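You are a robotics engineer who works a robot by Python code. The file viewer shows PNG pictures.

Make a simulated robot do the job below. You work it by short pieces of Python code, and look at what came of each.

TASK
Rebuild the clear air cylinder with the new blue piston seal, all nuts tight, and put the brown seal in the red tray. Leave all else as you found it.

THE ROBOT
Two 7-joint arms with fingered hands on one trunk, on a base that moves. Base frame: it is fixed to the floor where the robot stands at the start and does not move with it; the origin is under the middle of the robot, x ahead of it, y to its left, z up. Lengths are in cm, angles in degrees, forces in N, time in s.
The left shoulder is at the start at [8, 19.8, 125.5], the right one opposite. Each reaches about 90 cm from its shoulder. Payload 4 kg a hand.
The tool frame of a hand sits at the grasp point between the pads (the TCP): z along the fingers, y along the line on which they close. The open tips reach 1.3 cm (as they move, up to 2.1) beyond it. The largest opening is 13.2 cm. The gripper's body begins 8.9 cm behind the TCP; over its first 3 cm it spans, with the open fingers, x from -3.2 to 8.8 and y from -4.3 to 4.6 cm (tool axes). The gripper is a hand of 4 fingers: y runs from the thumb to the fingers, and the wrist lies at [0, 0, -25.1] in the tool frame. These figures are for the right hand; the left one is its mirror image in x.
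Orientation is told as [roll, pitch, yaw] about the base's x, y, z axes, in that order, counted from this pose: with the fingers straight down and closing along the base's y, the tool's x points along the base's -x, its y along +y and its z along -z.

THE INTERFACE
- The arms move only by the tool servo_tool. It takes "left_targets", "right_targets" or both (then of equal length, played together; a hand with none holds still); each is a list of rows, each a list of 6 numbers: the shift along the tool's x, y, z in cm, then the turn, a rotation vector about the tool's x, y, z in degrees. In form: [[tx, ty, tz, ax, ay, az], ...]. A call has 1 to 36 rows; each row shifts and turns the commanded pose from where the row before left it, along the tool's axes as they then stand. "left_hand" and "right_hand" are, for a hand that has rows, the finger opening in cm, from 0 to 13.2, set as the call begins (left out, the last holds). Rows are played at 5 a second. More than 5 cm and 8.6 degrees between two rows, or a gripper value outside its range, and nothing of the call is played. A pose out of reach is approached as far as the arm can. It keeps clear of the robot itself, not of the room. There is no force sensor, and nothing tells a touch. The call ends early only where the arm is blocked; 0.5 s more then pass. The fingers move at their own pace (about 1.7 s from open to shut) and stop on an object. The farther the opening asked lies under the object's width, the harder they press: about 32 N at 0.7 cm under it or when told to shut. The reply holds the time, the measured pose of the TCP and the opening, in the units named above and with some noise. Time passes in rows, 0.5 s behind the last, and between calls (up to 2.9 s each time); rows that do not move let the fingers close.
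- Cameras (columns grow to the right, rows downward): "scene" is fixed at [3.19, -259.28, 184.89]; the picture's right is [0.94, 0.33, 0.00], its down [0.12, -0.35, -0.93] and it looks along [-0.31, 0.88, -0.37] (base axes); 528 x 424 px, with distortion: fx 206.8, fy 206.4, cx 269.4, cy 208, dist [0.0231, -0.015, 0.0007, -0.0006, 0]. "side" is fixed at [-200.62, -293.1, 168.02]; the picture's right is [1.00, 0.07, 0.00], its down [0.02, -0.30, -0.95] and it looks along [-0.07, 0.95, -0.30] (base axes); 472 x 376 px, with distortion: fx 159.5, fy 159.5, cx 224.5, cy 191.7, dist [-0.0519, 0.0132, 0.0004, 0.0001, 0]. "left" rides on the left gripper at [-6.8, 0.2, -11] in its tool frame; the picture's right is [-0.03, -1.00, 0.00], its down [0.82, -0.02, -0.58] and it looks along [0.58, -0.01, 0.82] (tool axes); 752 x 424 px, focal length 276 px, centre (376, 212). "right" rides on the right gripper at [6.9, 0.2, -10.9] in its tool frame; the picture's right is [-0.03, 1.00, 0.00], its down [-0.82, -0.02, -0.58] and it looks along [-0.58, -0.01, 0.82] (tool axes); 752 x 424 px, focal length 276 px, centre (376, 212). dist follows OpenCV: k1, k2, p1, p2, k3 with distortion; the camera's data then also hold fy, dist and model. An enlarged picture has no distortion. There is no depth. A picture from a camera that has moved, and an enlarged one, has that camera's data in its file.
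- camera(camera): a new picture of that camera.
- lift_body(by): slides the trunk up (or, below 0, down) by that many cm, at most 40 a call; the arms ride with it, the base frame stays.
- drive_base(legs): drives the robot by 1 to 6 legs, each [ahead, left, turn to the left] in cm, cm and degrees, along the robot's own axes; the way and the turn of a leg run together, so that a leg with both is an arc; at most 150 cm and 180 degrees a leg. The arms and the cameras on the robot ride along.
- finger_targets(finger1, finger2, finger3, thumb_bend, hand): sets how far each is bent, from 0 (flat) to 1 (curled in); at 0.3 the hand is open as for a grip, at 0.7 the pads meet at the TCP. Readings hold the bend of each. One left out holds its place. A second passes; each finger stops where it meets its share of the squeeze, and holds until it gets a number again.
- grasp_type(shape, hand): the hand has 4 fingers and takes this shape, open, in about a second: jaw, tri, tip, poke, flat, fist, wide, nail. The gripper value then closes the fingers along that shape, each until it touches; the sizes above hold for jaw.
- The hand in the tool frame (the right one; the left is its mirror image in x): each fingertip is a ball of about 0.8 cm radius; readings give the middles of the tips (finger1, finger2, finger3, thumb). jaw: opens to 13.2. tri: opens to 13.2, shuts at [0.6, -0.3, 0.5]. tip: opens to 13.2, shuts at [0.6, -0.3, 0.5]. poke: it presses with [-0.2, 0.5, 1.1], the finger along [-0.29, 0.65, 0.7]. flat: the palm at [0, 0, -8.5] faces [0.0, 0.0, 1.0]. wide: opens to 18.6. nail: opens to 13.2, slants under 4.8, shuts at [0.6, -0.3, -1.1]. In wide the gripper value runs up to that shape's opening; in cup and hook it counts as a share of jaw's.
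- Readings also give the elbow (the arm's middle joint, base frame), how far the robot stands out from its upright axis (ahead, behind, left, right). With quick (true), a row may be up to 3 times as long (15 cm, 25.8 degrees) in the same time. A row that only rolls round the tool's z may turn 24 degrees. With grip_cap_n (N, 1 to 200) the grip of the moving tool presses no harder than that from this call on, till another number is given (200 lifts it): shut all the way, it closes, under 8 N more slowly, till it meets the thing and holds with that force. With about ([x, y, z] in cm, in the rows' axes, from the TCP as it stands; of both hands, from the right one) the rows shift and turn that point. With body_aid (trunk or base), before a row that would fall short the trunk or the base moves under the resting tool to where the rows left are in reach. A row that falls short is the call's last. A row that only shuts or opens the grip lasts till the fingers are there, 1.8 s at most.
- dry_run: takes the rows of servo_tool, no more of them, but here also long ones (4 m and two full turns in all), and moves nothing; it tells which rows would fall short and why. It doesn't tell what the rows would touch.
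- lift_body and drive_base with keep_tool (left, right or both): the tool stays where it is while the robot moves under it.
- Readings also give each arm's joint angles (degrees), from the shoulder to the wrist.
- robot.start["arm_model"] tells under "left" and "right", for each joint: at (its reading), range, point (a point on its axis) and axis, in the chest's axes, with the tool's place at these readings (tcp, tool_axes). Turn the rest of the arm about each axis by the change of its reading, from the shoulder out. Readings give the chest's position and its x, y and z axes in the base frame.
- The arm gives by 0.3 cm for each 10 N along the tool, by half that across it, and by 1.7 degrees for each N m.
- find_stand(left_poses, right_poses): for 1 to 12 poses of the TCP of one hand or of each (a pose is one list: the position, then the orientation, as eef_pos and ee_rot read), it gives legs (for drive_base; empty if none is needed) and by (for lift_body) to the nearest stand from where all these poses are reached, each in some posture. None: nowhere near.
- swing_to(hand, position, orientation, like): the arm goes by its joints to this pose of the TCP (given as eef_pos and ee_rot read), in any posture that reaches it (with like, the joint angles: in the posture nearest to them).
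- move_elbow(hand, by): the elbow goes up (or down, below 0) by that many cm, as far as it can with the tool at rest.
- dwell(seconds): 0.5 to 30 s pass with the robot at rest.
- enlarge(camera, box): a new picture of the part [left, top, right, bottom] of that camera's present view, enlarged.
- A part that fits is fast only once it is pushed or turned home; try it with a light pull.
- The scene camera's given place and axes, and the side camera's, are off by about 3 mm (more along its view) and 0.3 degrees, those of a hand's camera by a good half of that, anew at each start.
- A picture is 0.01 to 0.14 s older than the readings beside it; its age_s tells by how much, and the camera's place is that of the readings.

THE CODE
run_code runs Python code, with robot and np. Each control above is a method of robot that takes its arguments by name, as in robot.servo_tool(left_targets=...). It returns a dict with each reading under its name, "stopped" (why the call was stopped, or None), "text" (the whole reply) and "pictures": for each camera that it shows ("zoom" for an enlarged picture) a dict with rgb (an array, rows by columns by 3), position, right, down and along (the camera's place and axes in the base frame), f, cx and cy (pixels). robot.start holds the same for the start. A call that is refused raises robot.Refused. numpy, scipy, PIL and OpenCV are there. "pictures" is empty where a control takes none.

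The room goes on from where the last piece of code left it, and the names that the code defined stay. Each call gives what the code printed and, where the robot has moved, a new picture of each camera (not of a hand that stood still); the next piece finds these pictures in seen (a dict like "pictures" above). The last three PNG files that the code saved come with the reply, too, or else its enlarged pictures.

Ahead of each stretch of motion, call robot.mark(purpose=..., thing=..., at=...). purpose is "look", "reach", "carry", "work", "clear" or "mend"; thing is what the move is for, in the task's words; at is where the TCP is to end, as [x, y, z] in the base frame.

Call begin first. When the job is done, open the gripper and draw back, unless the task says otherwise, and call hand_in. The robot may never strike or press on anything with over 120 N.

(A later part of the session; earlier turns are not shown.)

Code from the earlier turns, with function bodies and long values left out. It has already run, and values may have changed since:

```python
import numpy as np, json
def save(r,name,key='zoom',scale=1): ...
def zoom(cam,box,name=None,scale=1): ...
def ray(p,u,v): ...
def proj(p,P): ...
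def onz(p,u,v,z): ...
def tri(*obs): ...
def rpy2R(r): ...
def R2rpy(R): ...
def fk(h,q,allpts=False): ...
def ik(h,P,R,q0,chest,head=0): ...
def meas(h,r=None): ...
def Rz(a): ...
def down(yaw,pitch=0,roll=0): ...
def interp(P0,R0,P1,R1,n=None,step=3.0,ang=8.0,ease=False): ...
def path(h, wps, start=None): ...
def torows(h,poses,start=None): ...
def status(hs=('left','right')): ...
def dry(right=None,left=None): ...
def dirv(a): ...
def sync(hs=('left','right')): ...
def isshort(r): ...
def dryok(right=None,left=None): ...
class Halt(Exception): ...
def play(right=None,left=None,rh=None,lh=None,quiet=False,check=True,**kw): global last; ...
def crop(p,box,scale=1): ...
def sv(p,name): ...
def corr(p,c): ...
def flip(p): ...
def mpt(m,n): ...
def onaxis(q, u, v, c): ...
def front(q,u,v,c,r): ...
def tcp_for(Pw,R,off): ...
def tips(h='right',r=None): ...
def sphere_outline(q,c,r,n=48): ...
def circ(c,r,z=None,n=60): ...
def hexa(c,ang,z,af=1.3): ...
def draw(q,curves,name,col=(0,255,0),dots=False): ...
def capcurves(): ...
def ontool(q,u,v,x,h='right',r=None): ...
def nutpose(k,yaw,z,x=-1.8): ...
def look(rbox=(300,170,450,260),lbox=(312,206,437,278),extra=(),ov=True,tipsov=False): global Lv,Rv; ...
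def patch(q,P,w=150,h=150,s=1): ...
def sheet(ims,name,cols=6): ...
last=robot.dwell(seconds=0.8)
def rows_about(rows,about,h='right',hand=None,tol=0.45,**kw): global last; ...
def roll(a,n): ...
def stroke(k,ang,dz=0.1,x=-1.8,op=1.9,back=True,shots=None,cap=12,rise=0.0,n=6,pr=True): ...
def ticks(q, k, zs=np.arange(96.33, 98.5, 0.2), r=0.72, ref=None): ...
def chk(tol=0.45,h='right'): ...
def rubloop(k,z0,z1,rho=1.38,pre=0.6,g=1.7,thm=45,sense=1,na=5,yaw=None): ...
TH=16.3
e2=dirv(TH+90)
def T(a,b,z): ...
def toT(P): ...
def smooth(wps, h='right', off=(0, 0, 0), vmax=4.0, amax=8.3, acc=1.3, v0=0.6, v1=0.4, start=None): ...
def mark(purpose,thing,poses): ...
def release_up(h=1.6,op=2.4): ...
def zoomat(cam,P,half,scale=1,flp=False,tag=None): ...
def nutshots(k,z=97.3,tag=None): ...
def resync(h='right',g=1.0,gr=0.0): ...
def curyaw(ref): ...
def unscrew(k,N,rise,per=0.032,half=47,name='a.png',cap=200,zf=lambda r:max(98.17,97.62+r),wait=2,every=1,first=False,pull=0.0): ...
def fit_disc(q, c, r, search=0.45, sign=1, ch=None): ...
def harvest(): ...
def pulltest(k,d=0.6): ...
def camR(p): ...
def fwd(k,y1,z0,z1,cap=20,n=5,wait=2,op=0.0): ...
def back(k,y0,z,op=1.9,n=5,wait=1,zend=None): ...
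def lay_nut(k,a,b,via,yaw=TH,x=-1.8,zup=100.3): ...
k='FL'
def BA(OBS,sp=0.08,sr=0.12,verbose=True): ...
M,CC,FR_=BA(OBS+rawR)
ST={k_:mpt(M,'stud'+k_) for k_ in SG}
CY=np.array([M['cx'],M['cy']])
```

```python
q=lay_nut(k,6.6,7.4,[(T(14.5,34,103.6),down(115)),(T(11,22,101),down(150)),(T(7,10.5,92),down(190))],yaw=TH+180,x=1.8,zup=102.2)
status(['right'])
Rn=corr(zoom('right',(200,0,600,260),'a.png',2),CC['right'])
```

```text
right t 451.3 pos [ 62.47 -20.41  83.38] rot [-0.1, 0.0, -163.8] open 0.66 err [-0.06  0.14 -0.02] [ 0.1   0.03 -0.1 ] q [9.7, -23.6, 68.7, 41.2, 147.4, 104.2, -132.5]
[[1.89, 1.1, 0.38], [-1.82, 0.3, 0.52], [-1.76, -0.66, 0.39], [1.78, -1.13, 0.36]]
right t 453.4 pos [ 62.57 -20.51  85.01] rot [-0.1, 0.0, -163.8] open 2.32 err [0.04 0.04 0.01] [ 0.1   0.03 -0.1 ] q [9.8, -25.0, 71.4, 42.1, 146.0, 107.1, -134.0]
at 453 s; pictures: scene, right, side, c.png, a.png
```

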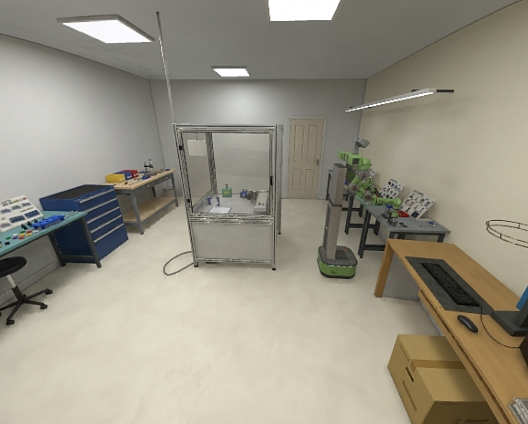

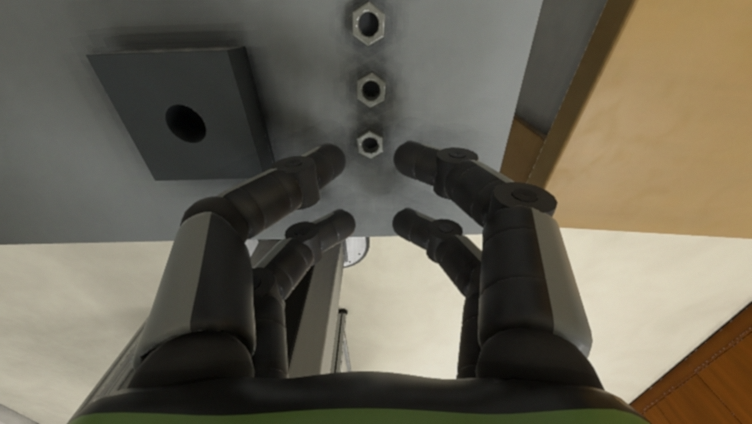

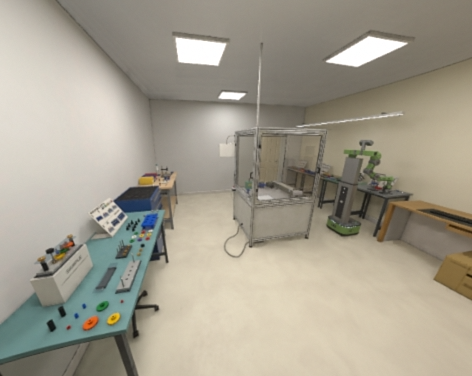

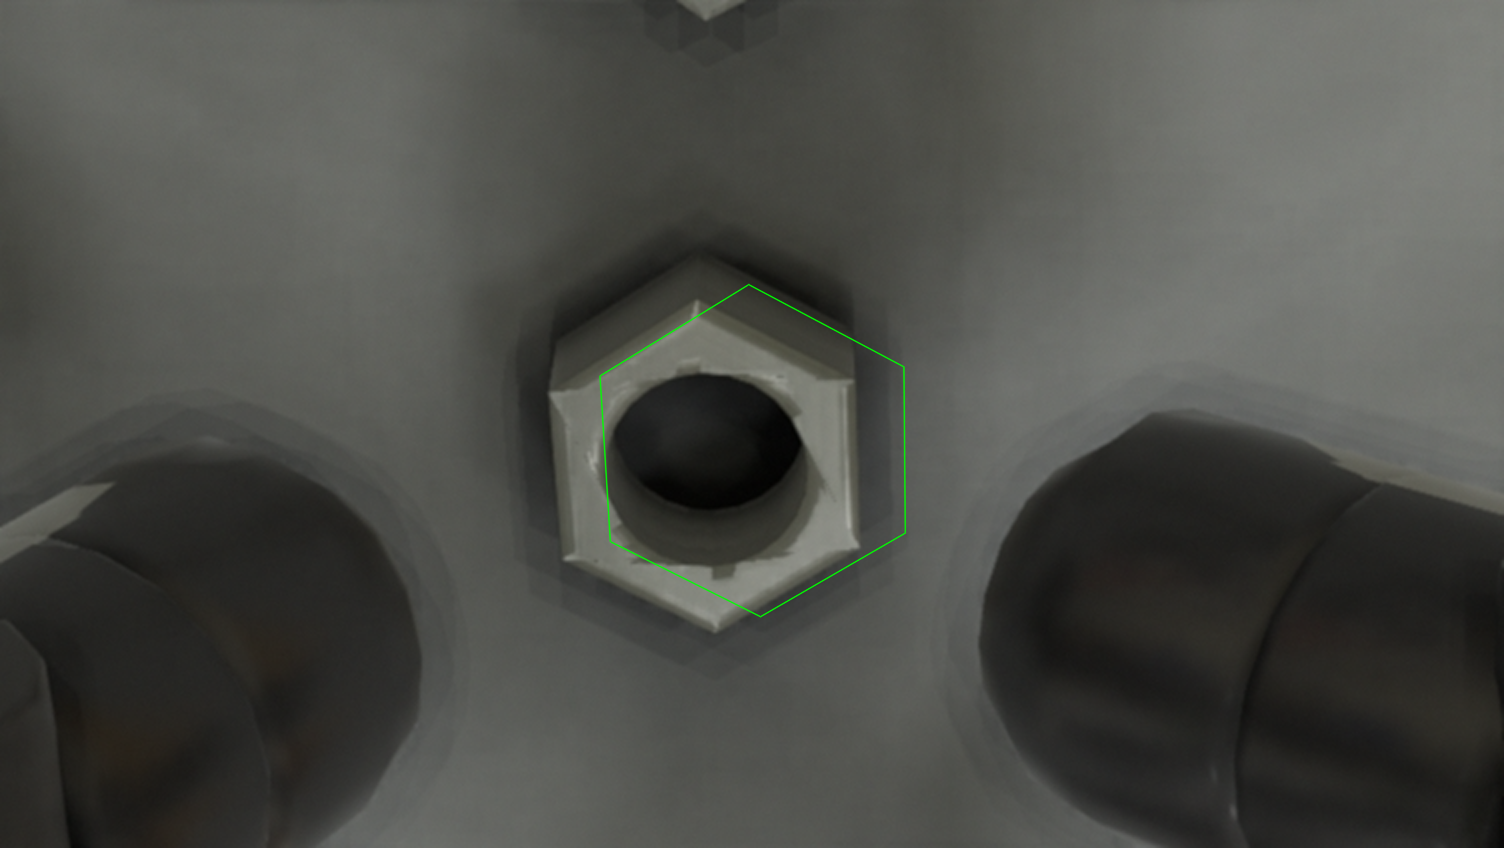

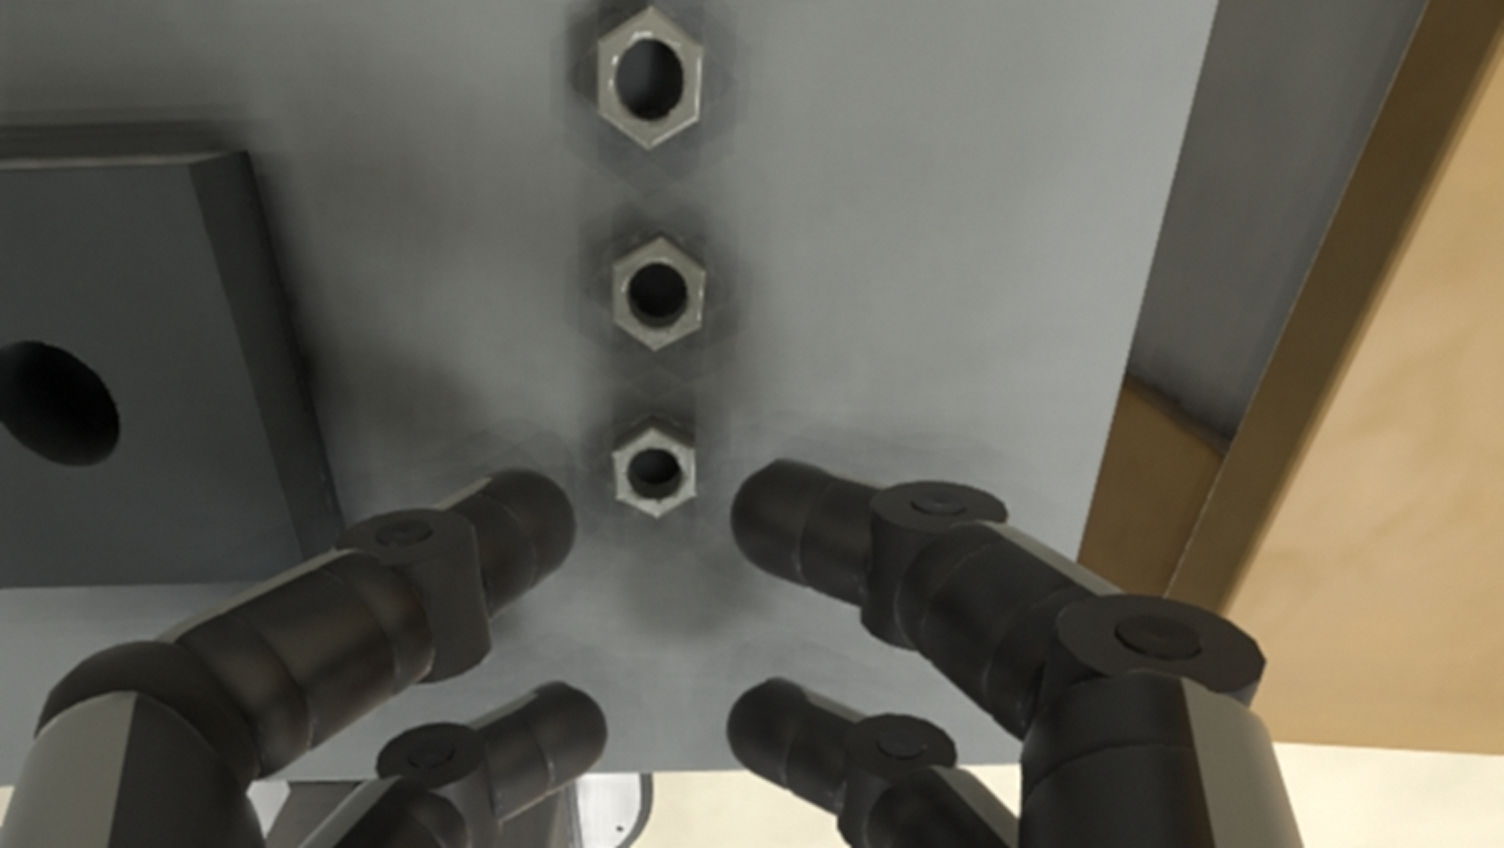

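```python
YG=TH+90-0.15
p=smooth([(T(7,12,94),down(175)),(T(10.5,25,103),down(130)),(np.r_[CY,102.5]-1.0*e2,down(YG)),(np.r_[CY,99.5],down(YG)),(np.r_[CY,96.3],down(YG))])
p+=[(np.r_[CY,z],down(YG)) for z in (96.0,95.85)]
mark('reach','blue cap',p); play(right=p,rh=8.6,grip_cap_n=200)
print(last['right_fingertips'])
look(rbox=(230,70,520,280),lbox=(290,190,460,290),tipsov=True,extra=capcurves()[:1])
```

```text
right t 458.0 pos [62.39  8.   95.92] rot [-0.2, 0.0, 106.1] open 8.35 err [-0.07  0.14  0.07] [ 0.06 -0.19 -0.05] q [-24.7, 10.4, 48.5, 46.1, 131.6, 132.1, -23.8]
[[1.76, 5.07, 0.46], [-1.76, 5.09, 0.5], [-1.83, -5.06, 0.5], [1.8, -5.11, 0.47]]
at 458 s; pictures: scene, right, side, a.png, b.png
```

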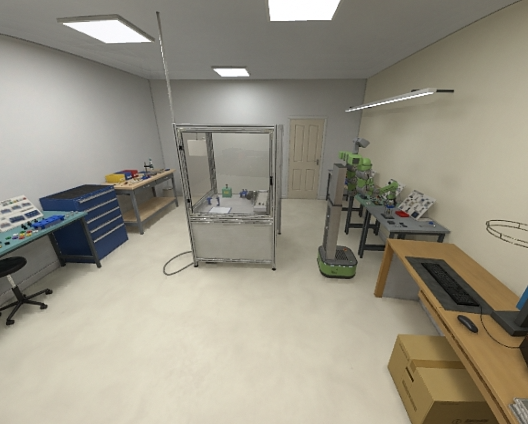

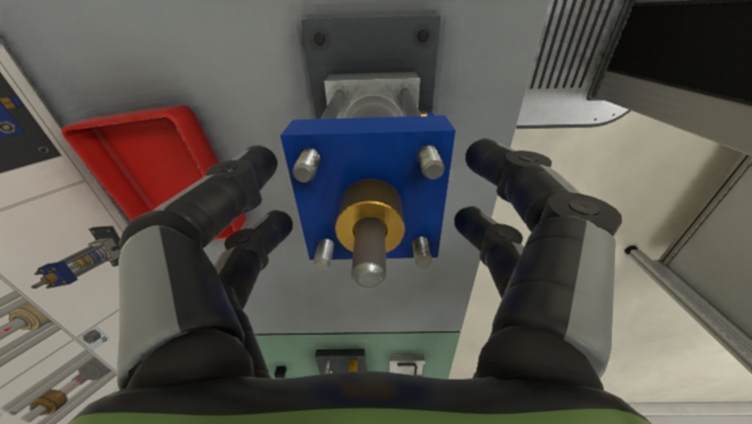

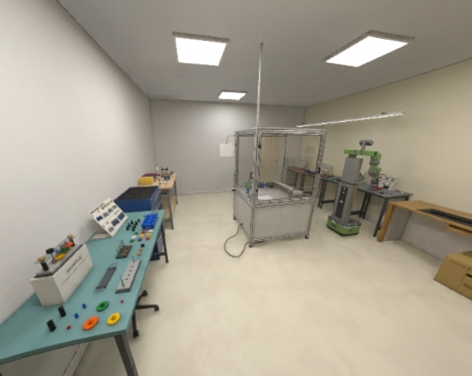

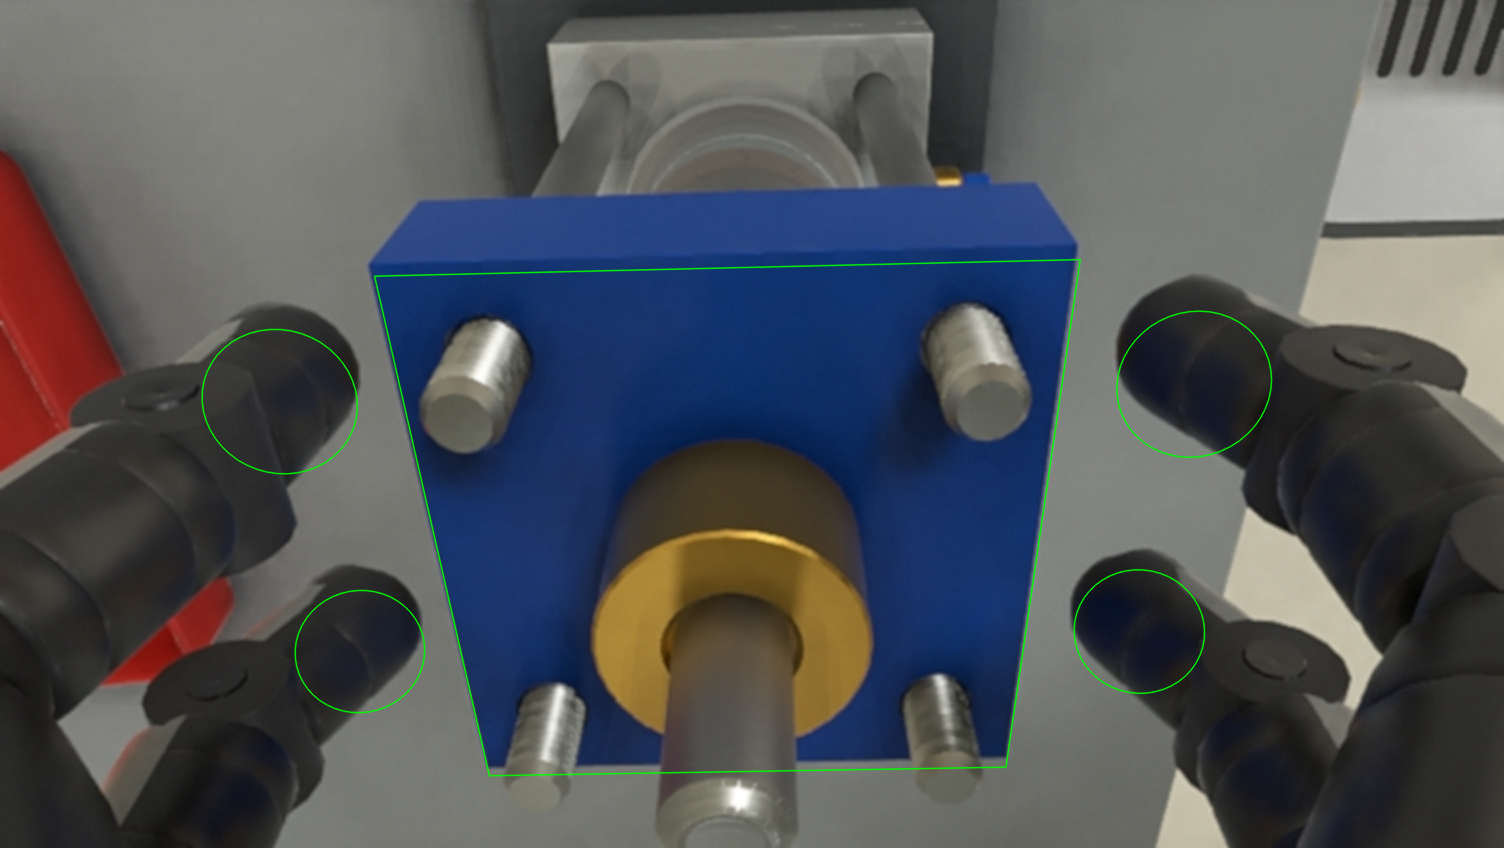

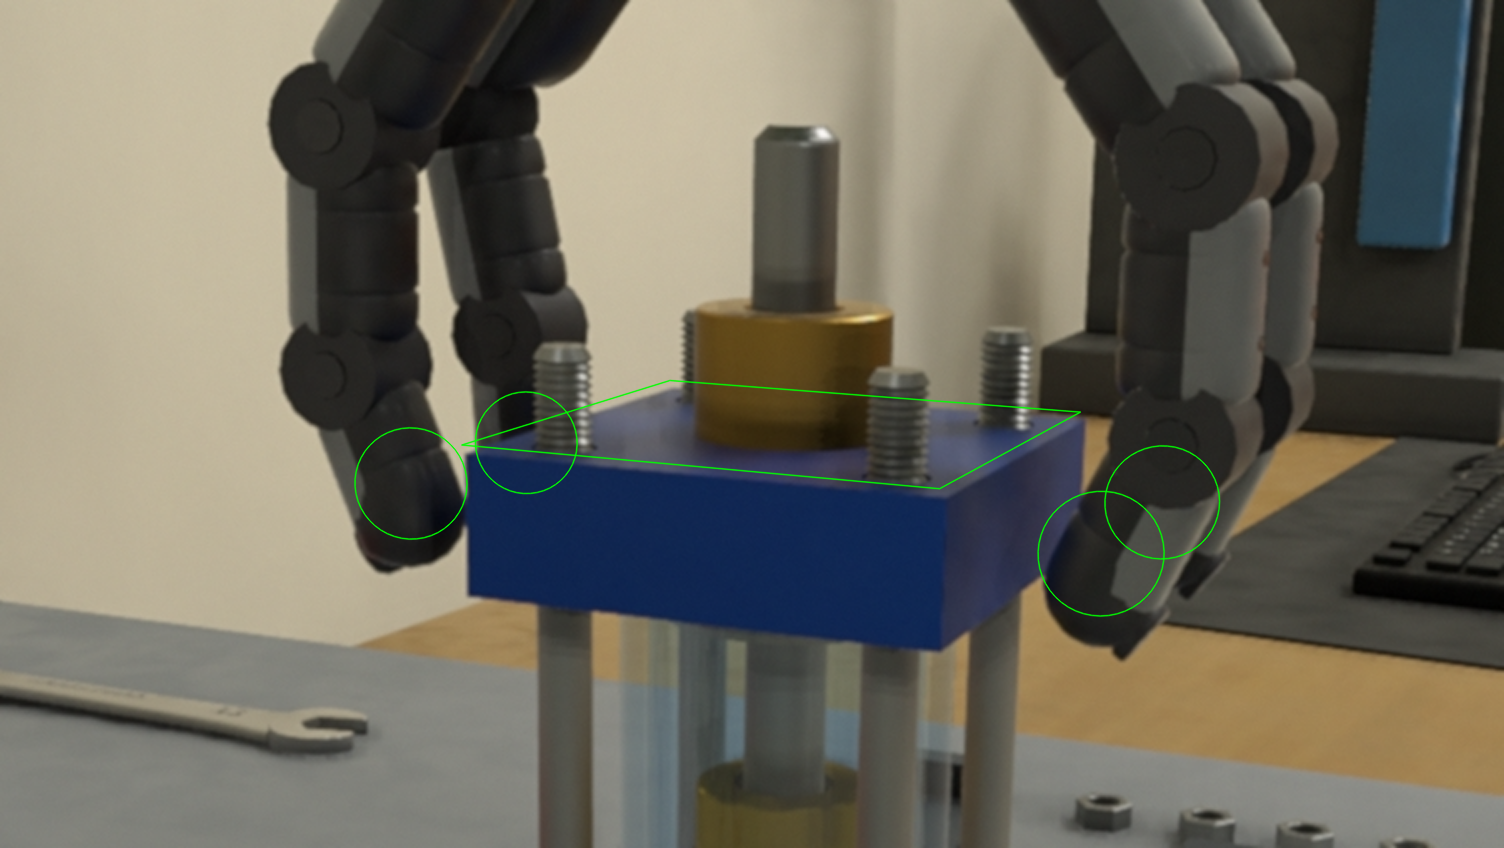

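```python
R_=down(YG)
play(right=[(np.r_[CY,96.25],R_)],check=False,quiet=True)
robot.mark(purpose='carry',thing='blue cap',at=[float(CY[0]),float(CY[1]),103.8])
play(right=[(np.r_[CY,96.25],R_)]*3,rh=0.0,check=False); print(last['right_fingertips'])
CAPGRIP=(meas('right'),last['right_fingertips']); CAPREF=zoom('right',(230,70,520,280),None,2)
play(right=[(np.r_[CY,z],R_) for z in (96.45,96.7,97.1,97.6,98.2)],check=False); print(last['right_fingertips'])
look(rbox=(230,70,520,280),lbox=(280,150,470,290))
```

```text
right t 460.5 pos [62.58  7.98 96.21] rot [-0.1, -0.1, 106.1] open 6.09 err [ 0.12  0.12 -0.04] [ 0.12 -0.07 -0.05] q [-24.7, 10.4, 49.0, 45.9, 131.2, 132.7, -24.3]
[[1.86, 3.79, 0.6], [-1.82, 3.87, 0.53], [-1.81, -3.83, 0.55], [1.88, -3.88, 0.5]]
right t 461.8 pos [62.43  7.84 98.27] rot [-0.2, -0.1, 106.1] open 6.09 err [-0.03 -0.02  0.07] [ 0.15 -0.16 -0.05] q [-24.8, 9.7, 52.6, 45.3, 128.4, 136.7, -26.9]
[[1.86, 3.79, 0.6], [-1.82, 3.87, 0.53], [-1.81, -3.83, 0.55], [1.88, -3.88, 0.5]]
at 462 s; pictures: scene, right, side, a.png, b.png
```

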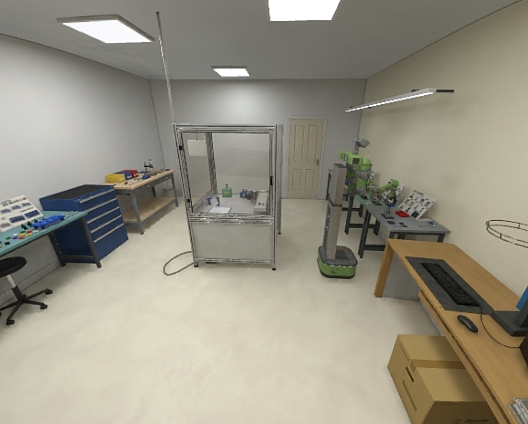

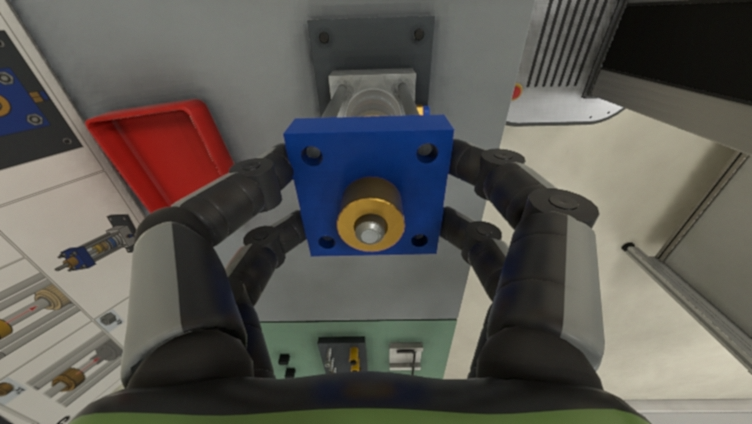

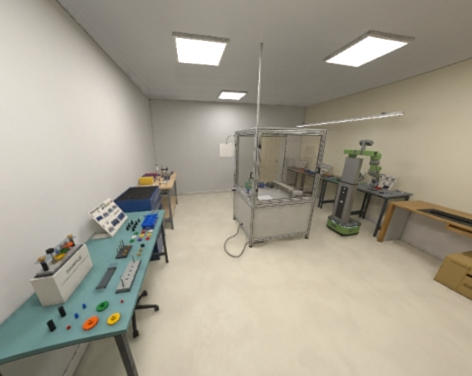

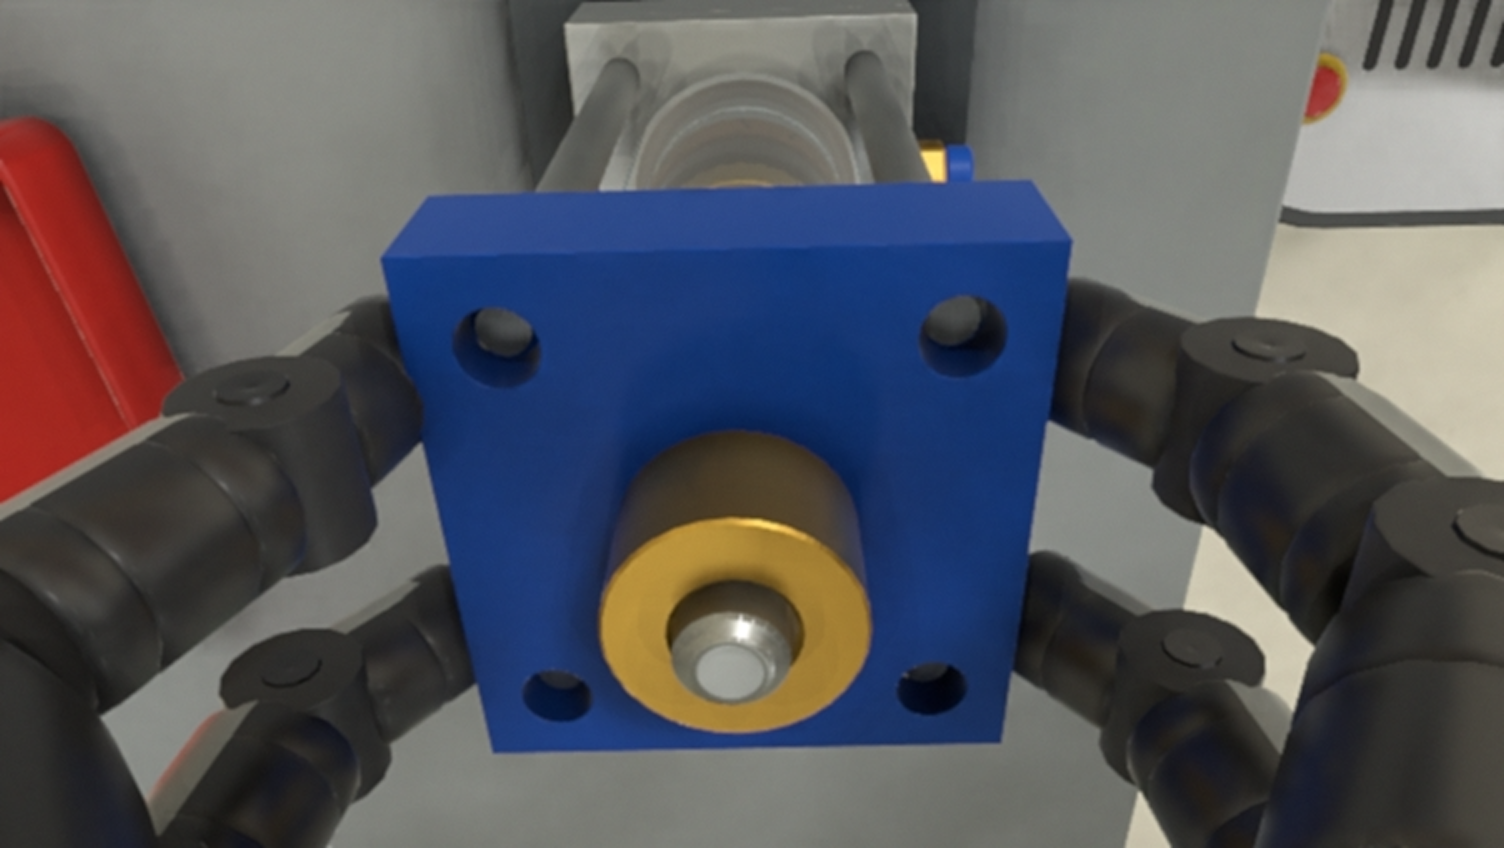

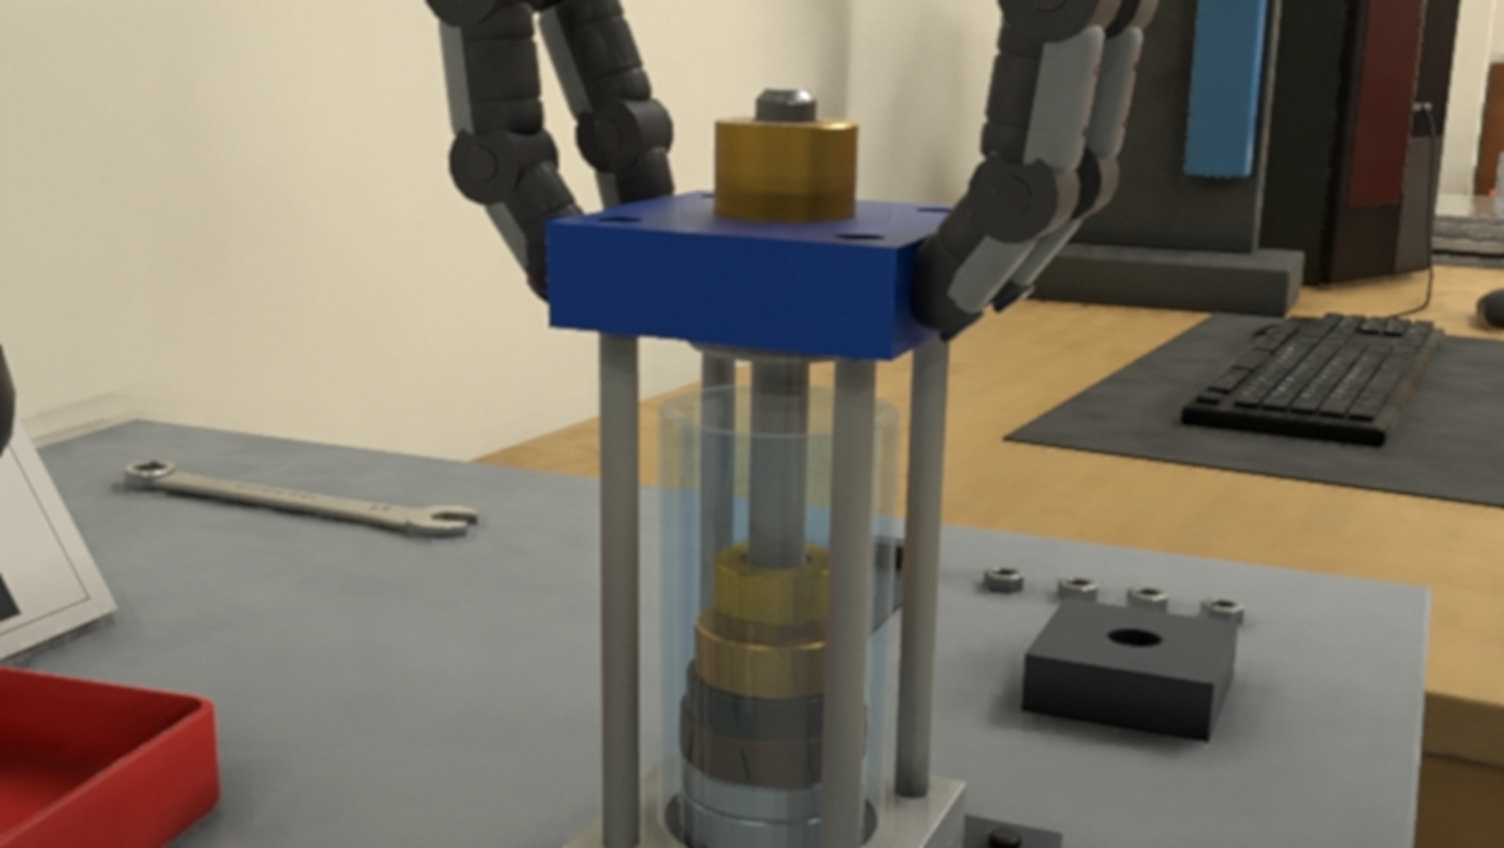

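```python
p=smooth([(np.r_[CY,104.0],R_)],vmax=1.6,v1=0.9)
mark('carry','blue cap',p); play(right=p)
Lv=zoomat('left',np.r_[CY,102],80,2,True); sv(Lv,'c.png'); Pc=meas('right')[0]
CAPPOS=(9.0,23.1)
p=smooth([(T(12,29,104.6),R_),(T(9.6,23.6,101),R_),(T(*CAPPOS,95),R_),(T(*CAPPOS,84.9),R_)])
mark('carry','blue cap',p); play(right=p)
Rv=corr(zoom('right',(150,40,600,330),'a.png',2),CC['right'])
Lv2=zoomat('left',T(*CAPPOS,84),70,2,True); sv(Lv2,'b.png')
```

```text
right t 463.3 pos [ 62.45   7.86 104.09] rot [-0.2, 0.1, 106.2] open 6.09 err [-0.01  0.    0.09] [-0.04 -0.22  0.05] q [-24.7, 10.2, 62.9, 39.7, 120.5, 147.1, -34.9]
right t 466.0 pos [62.22 -4.15 84.83] rot [-0.2, 0.0, 106.1] open 6.09 err [ 0.07  0.15 -0.07] [ 0.06 -0.19 -0.05] q [-12.5, -5.3, 43.9, 55.9, 141.6, 115.6, -26.1]
at 466 s; pictures: scene, right, side, c.png, a.png, b.png
```

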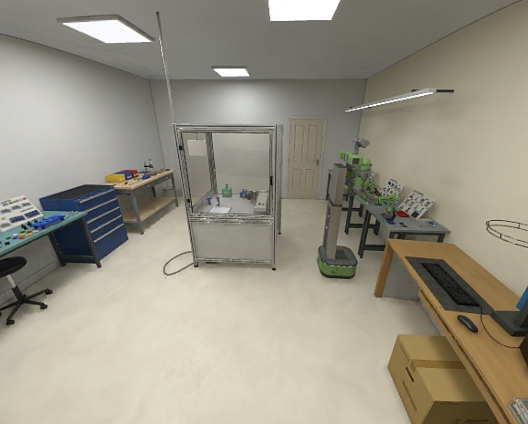

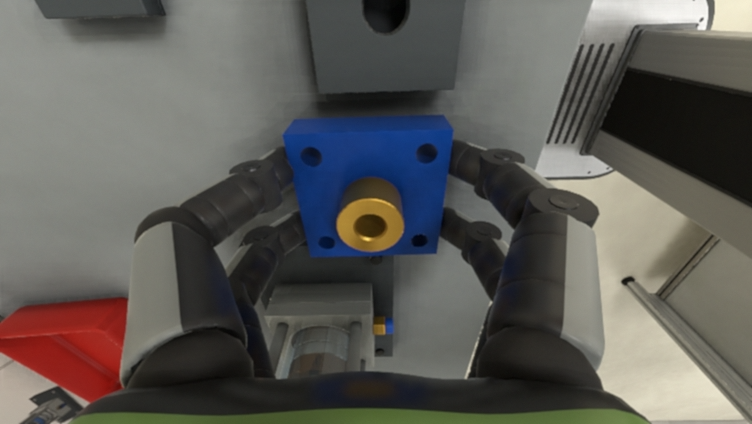

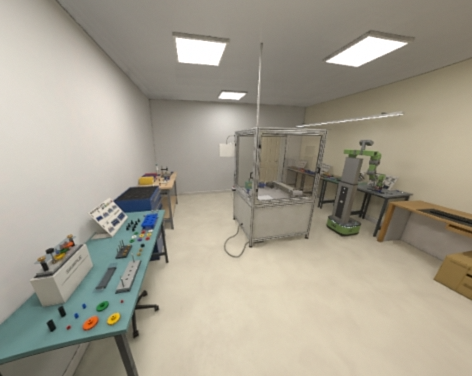

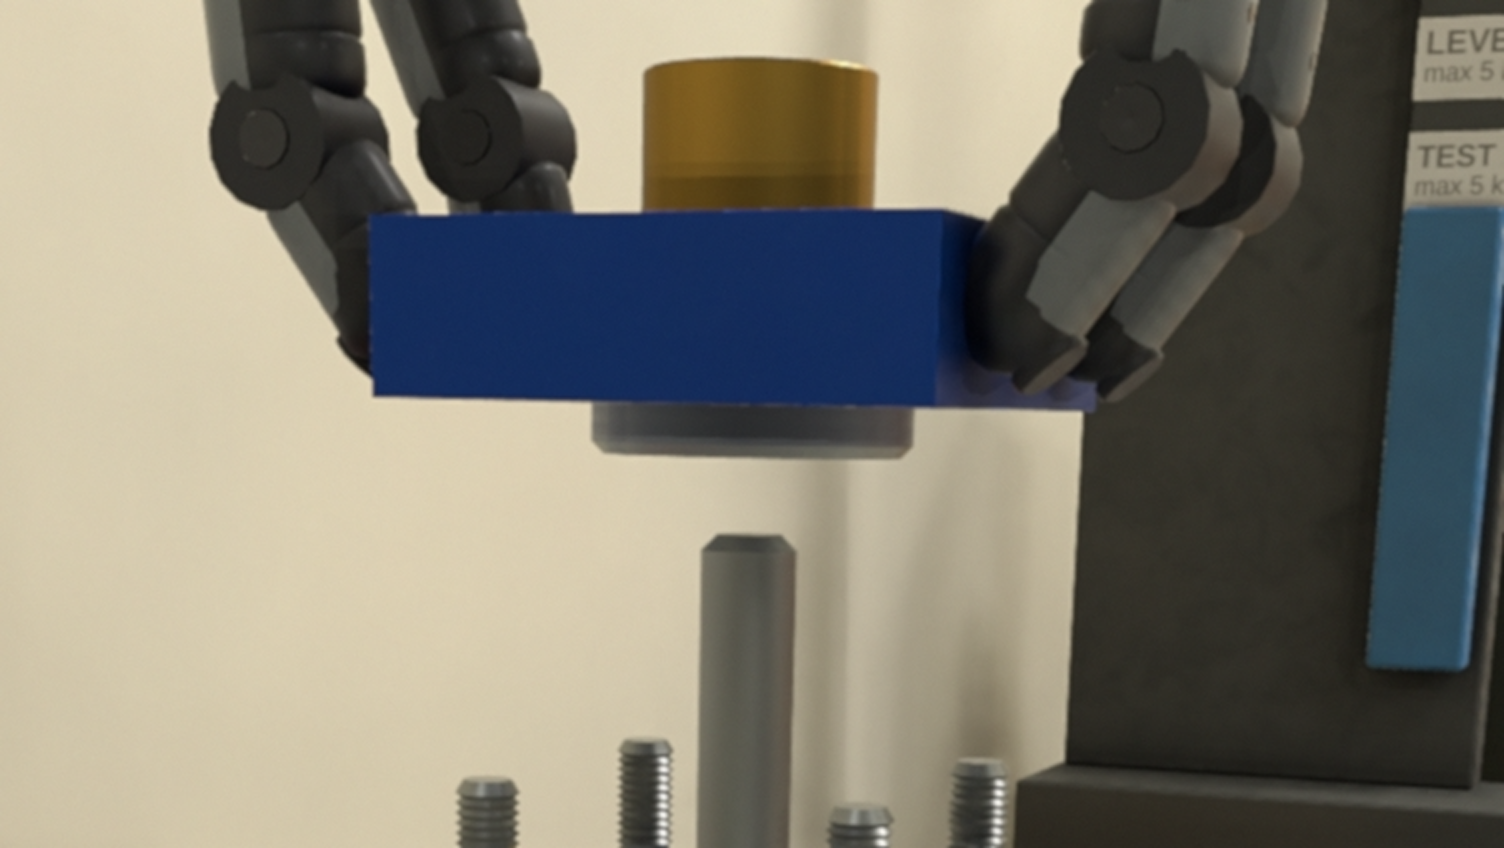

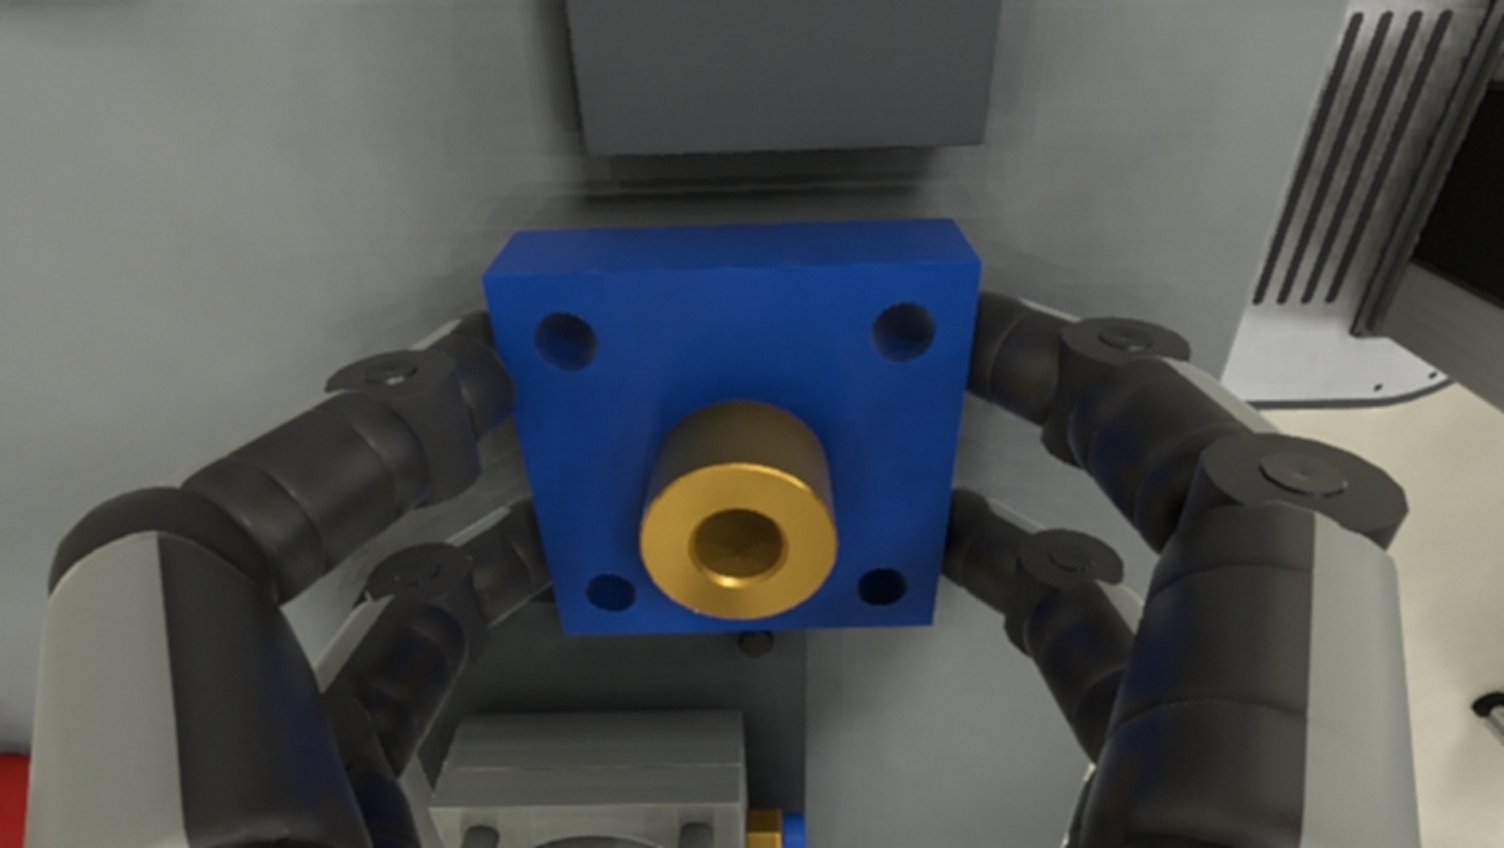

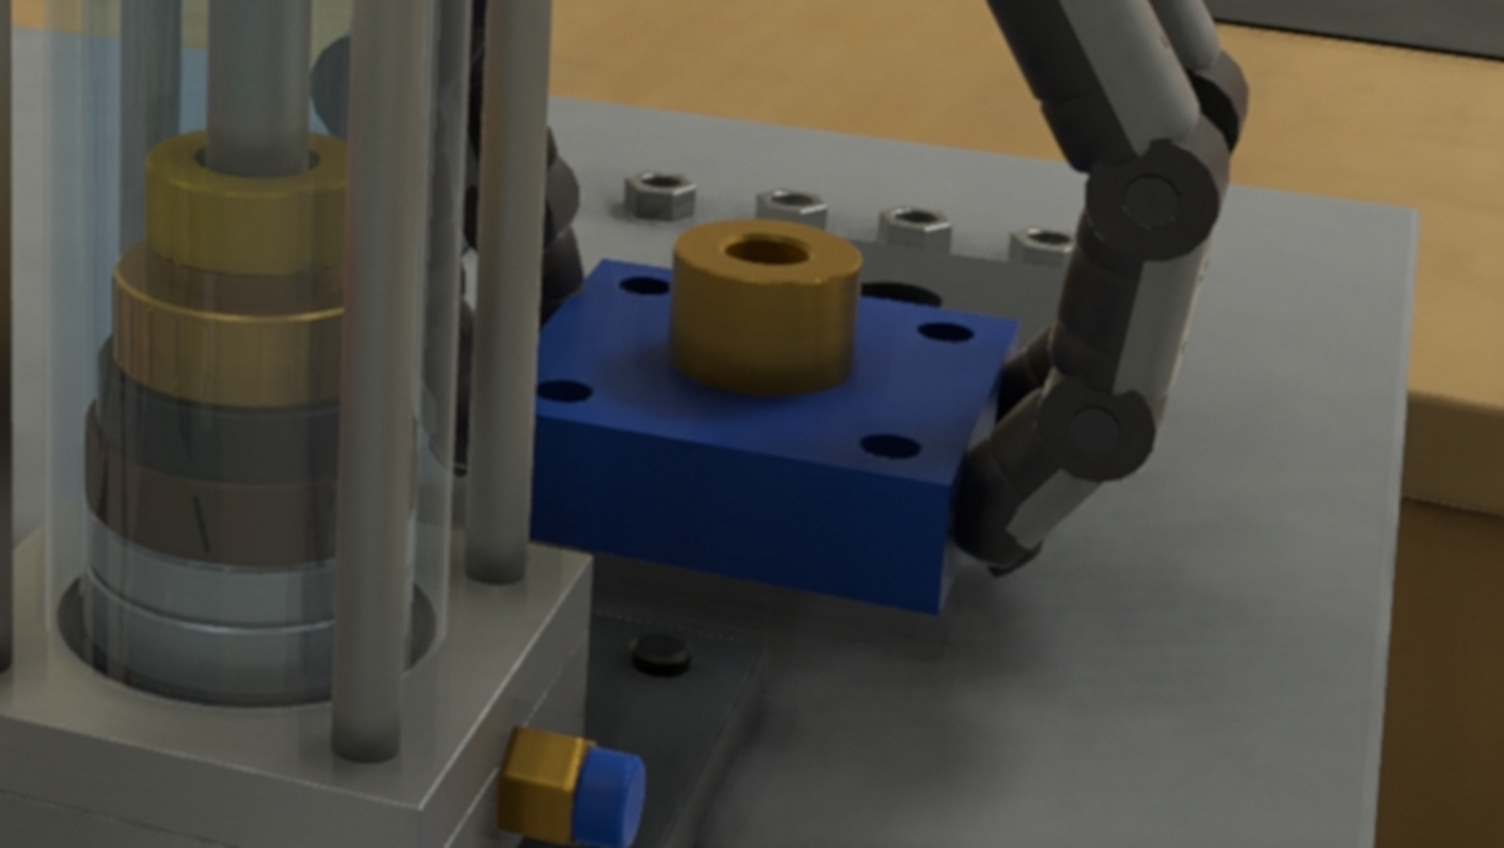

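```python
play(right=[(T(*CAPPOS,z),R_) for z in (84.5,84.2,84.05)],check=False)
robot.mark(purpose='clear',thing='blue cap',at=list(map(float,T(*CAPPOS,88))))
play(right=[(T(*CAPPOS,84.05),R_)]+[(T(*CAPPOS,z),R_) for z in (84.4,85.4,87)],rh=8.4,check=False)
Rv=corr(zoom('right',(150,40,600,330),'c.png',2),CC['right']); CAPV=Rv
YT=TH+45-0.15; RT=down(YT)
p=smooth([(T(9,23.2,94),R_),(T(10.3,26.5,102.5),down(88)),(np.r_[CY,102.8]-0.6*e2,RT),(np.r_[CY,100],RT),(np.r_[CY,99.6],RT)],v0=1.6)
mark('reach','clear tube',p); play(right=p,rh=6.4)
look(rbox=(230,70,520,280),lbox=(280,190,470,300),tipsov=True,extra=[circ(ST[k_],.3) for k_ in ST]+[circ(np.r_[CY,94.38],2.48)])
```

```text
right t 467.1 pos [62.19 -4.17 84.27] rot [-0.2, 0.0, 106.1] open 6.1 err [0.04 0.13 0.22] [ 0.06 -0.19 -0.05] q [-12.5, -4.6, 42.6, 55.4, 142.5, 114.0, -25.2]
right t 469.4 pos [62.1  -4.2  86.93] rot [-0.3, 0.0, 106.1] open 8.4 err [-0.05  0.1  -0.07] [ 0.08 -0.29 -0.05] q [-12.5, -6.5, 47.1, 56.9, 139.2, 120.0, -28.5]
right t 472.0 pos [62.4   8.04 99.61] rot [0.0, -0.1, 61.0] open 6.34 err [-0.06  0.18  0.01] [ 0.09 -0.05 -0.15] q [-24.8, 12.0, 49.0, 50.0, 123.2, 143.8, 12.9]
at 472 s; pictures: scene, right, side, c.png, a.png, b.png
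```

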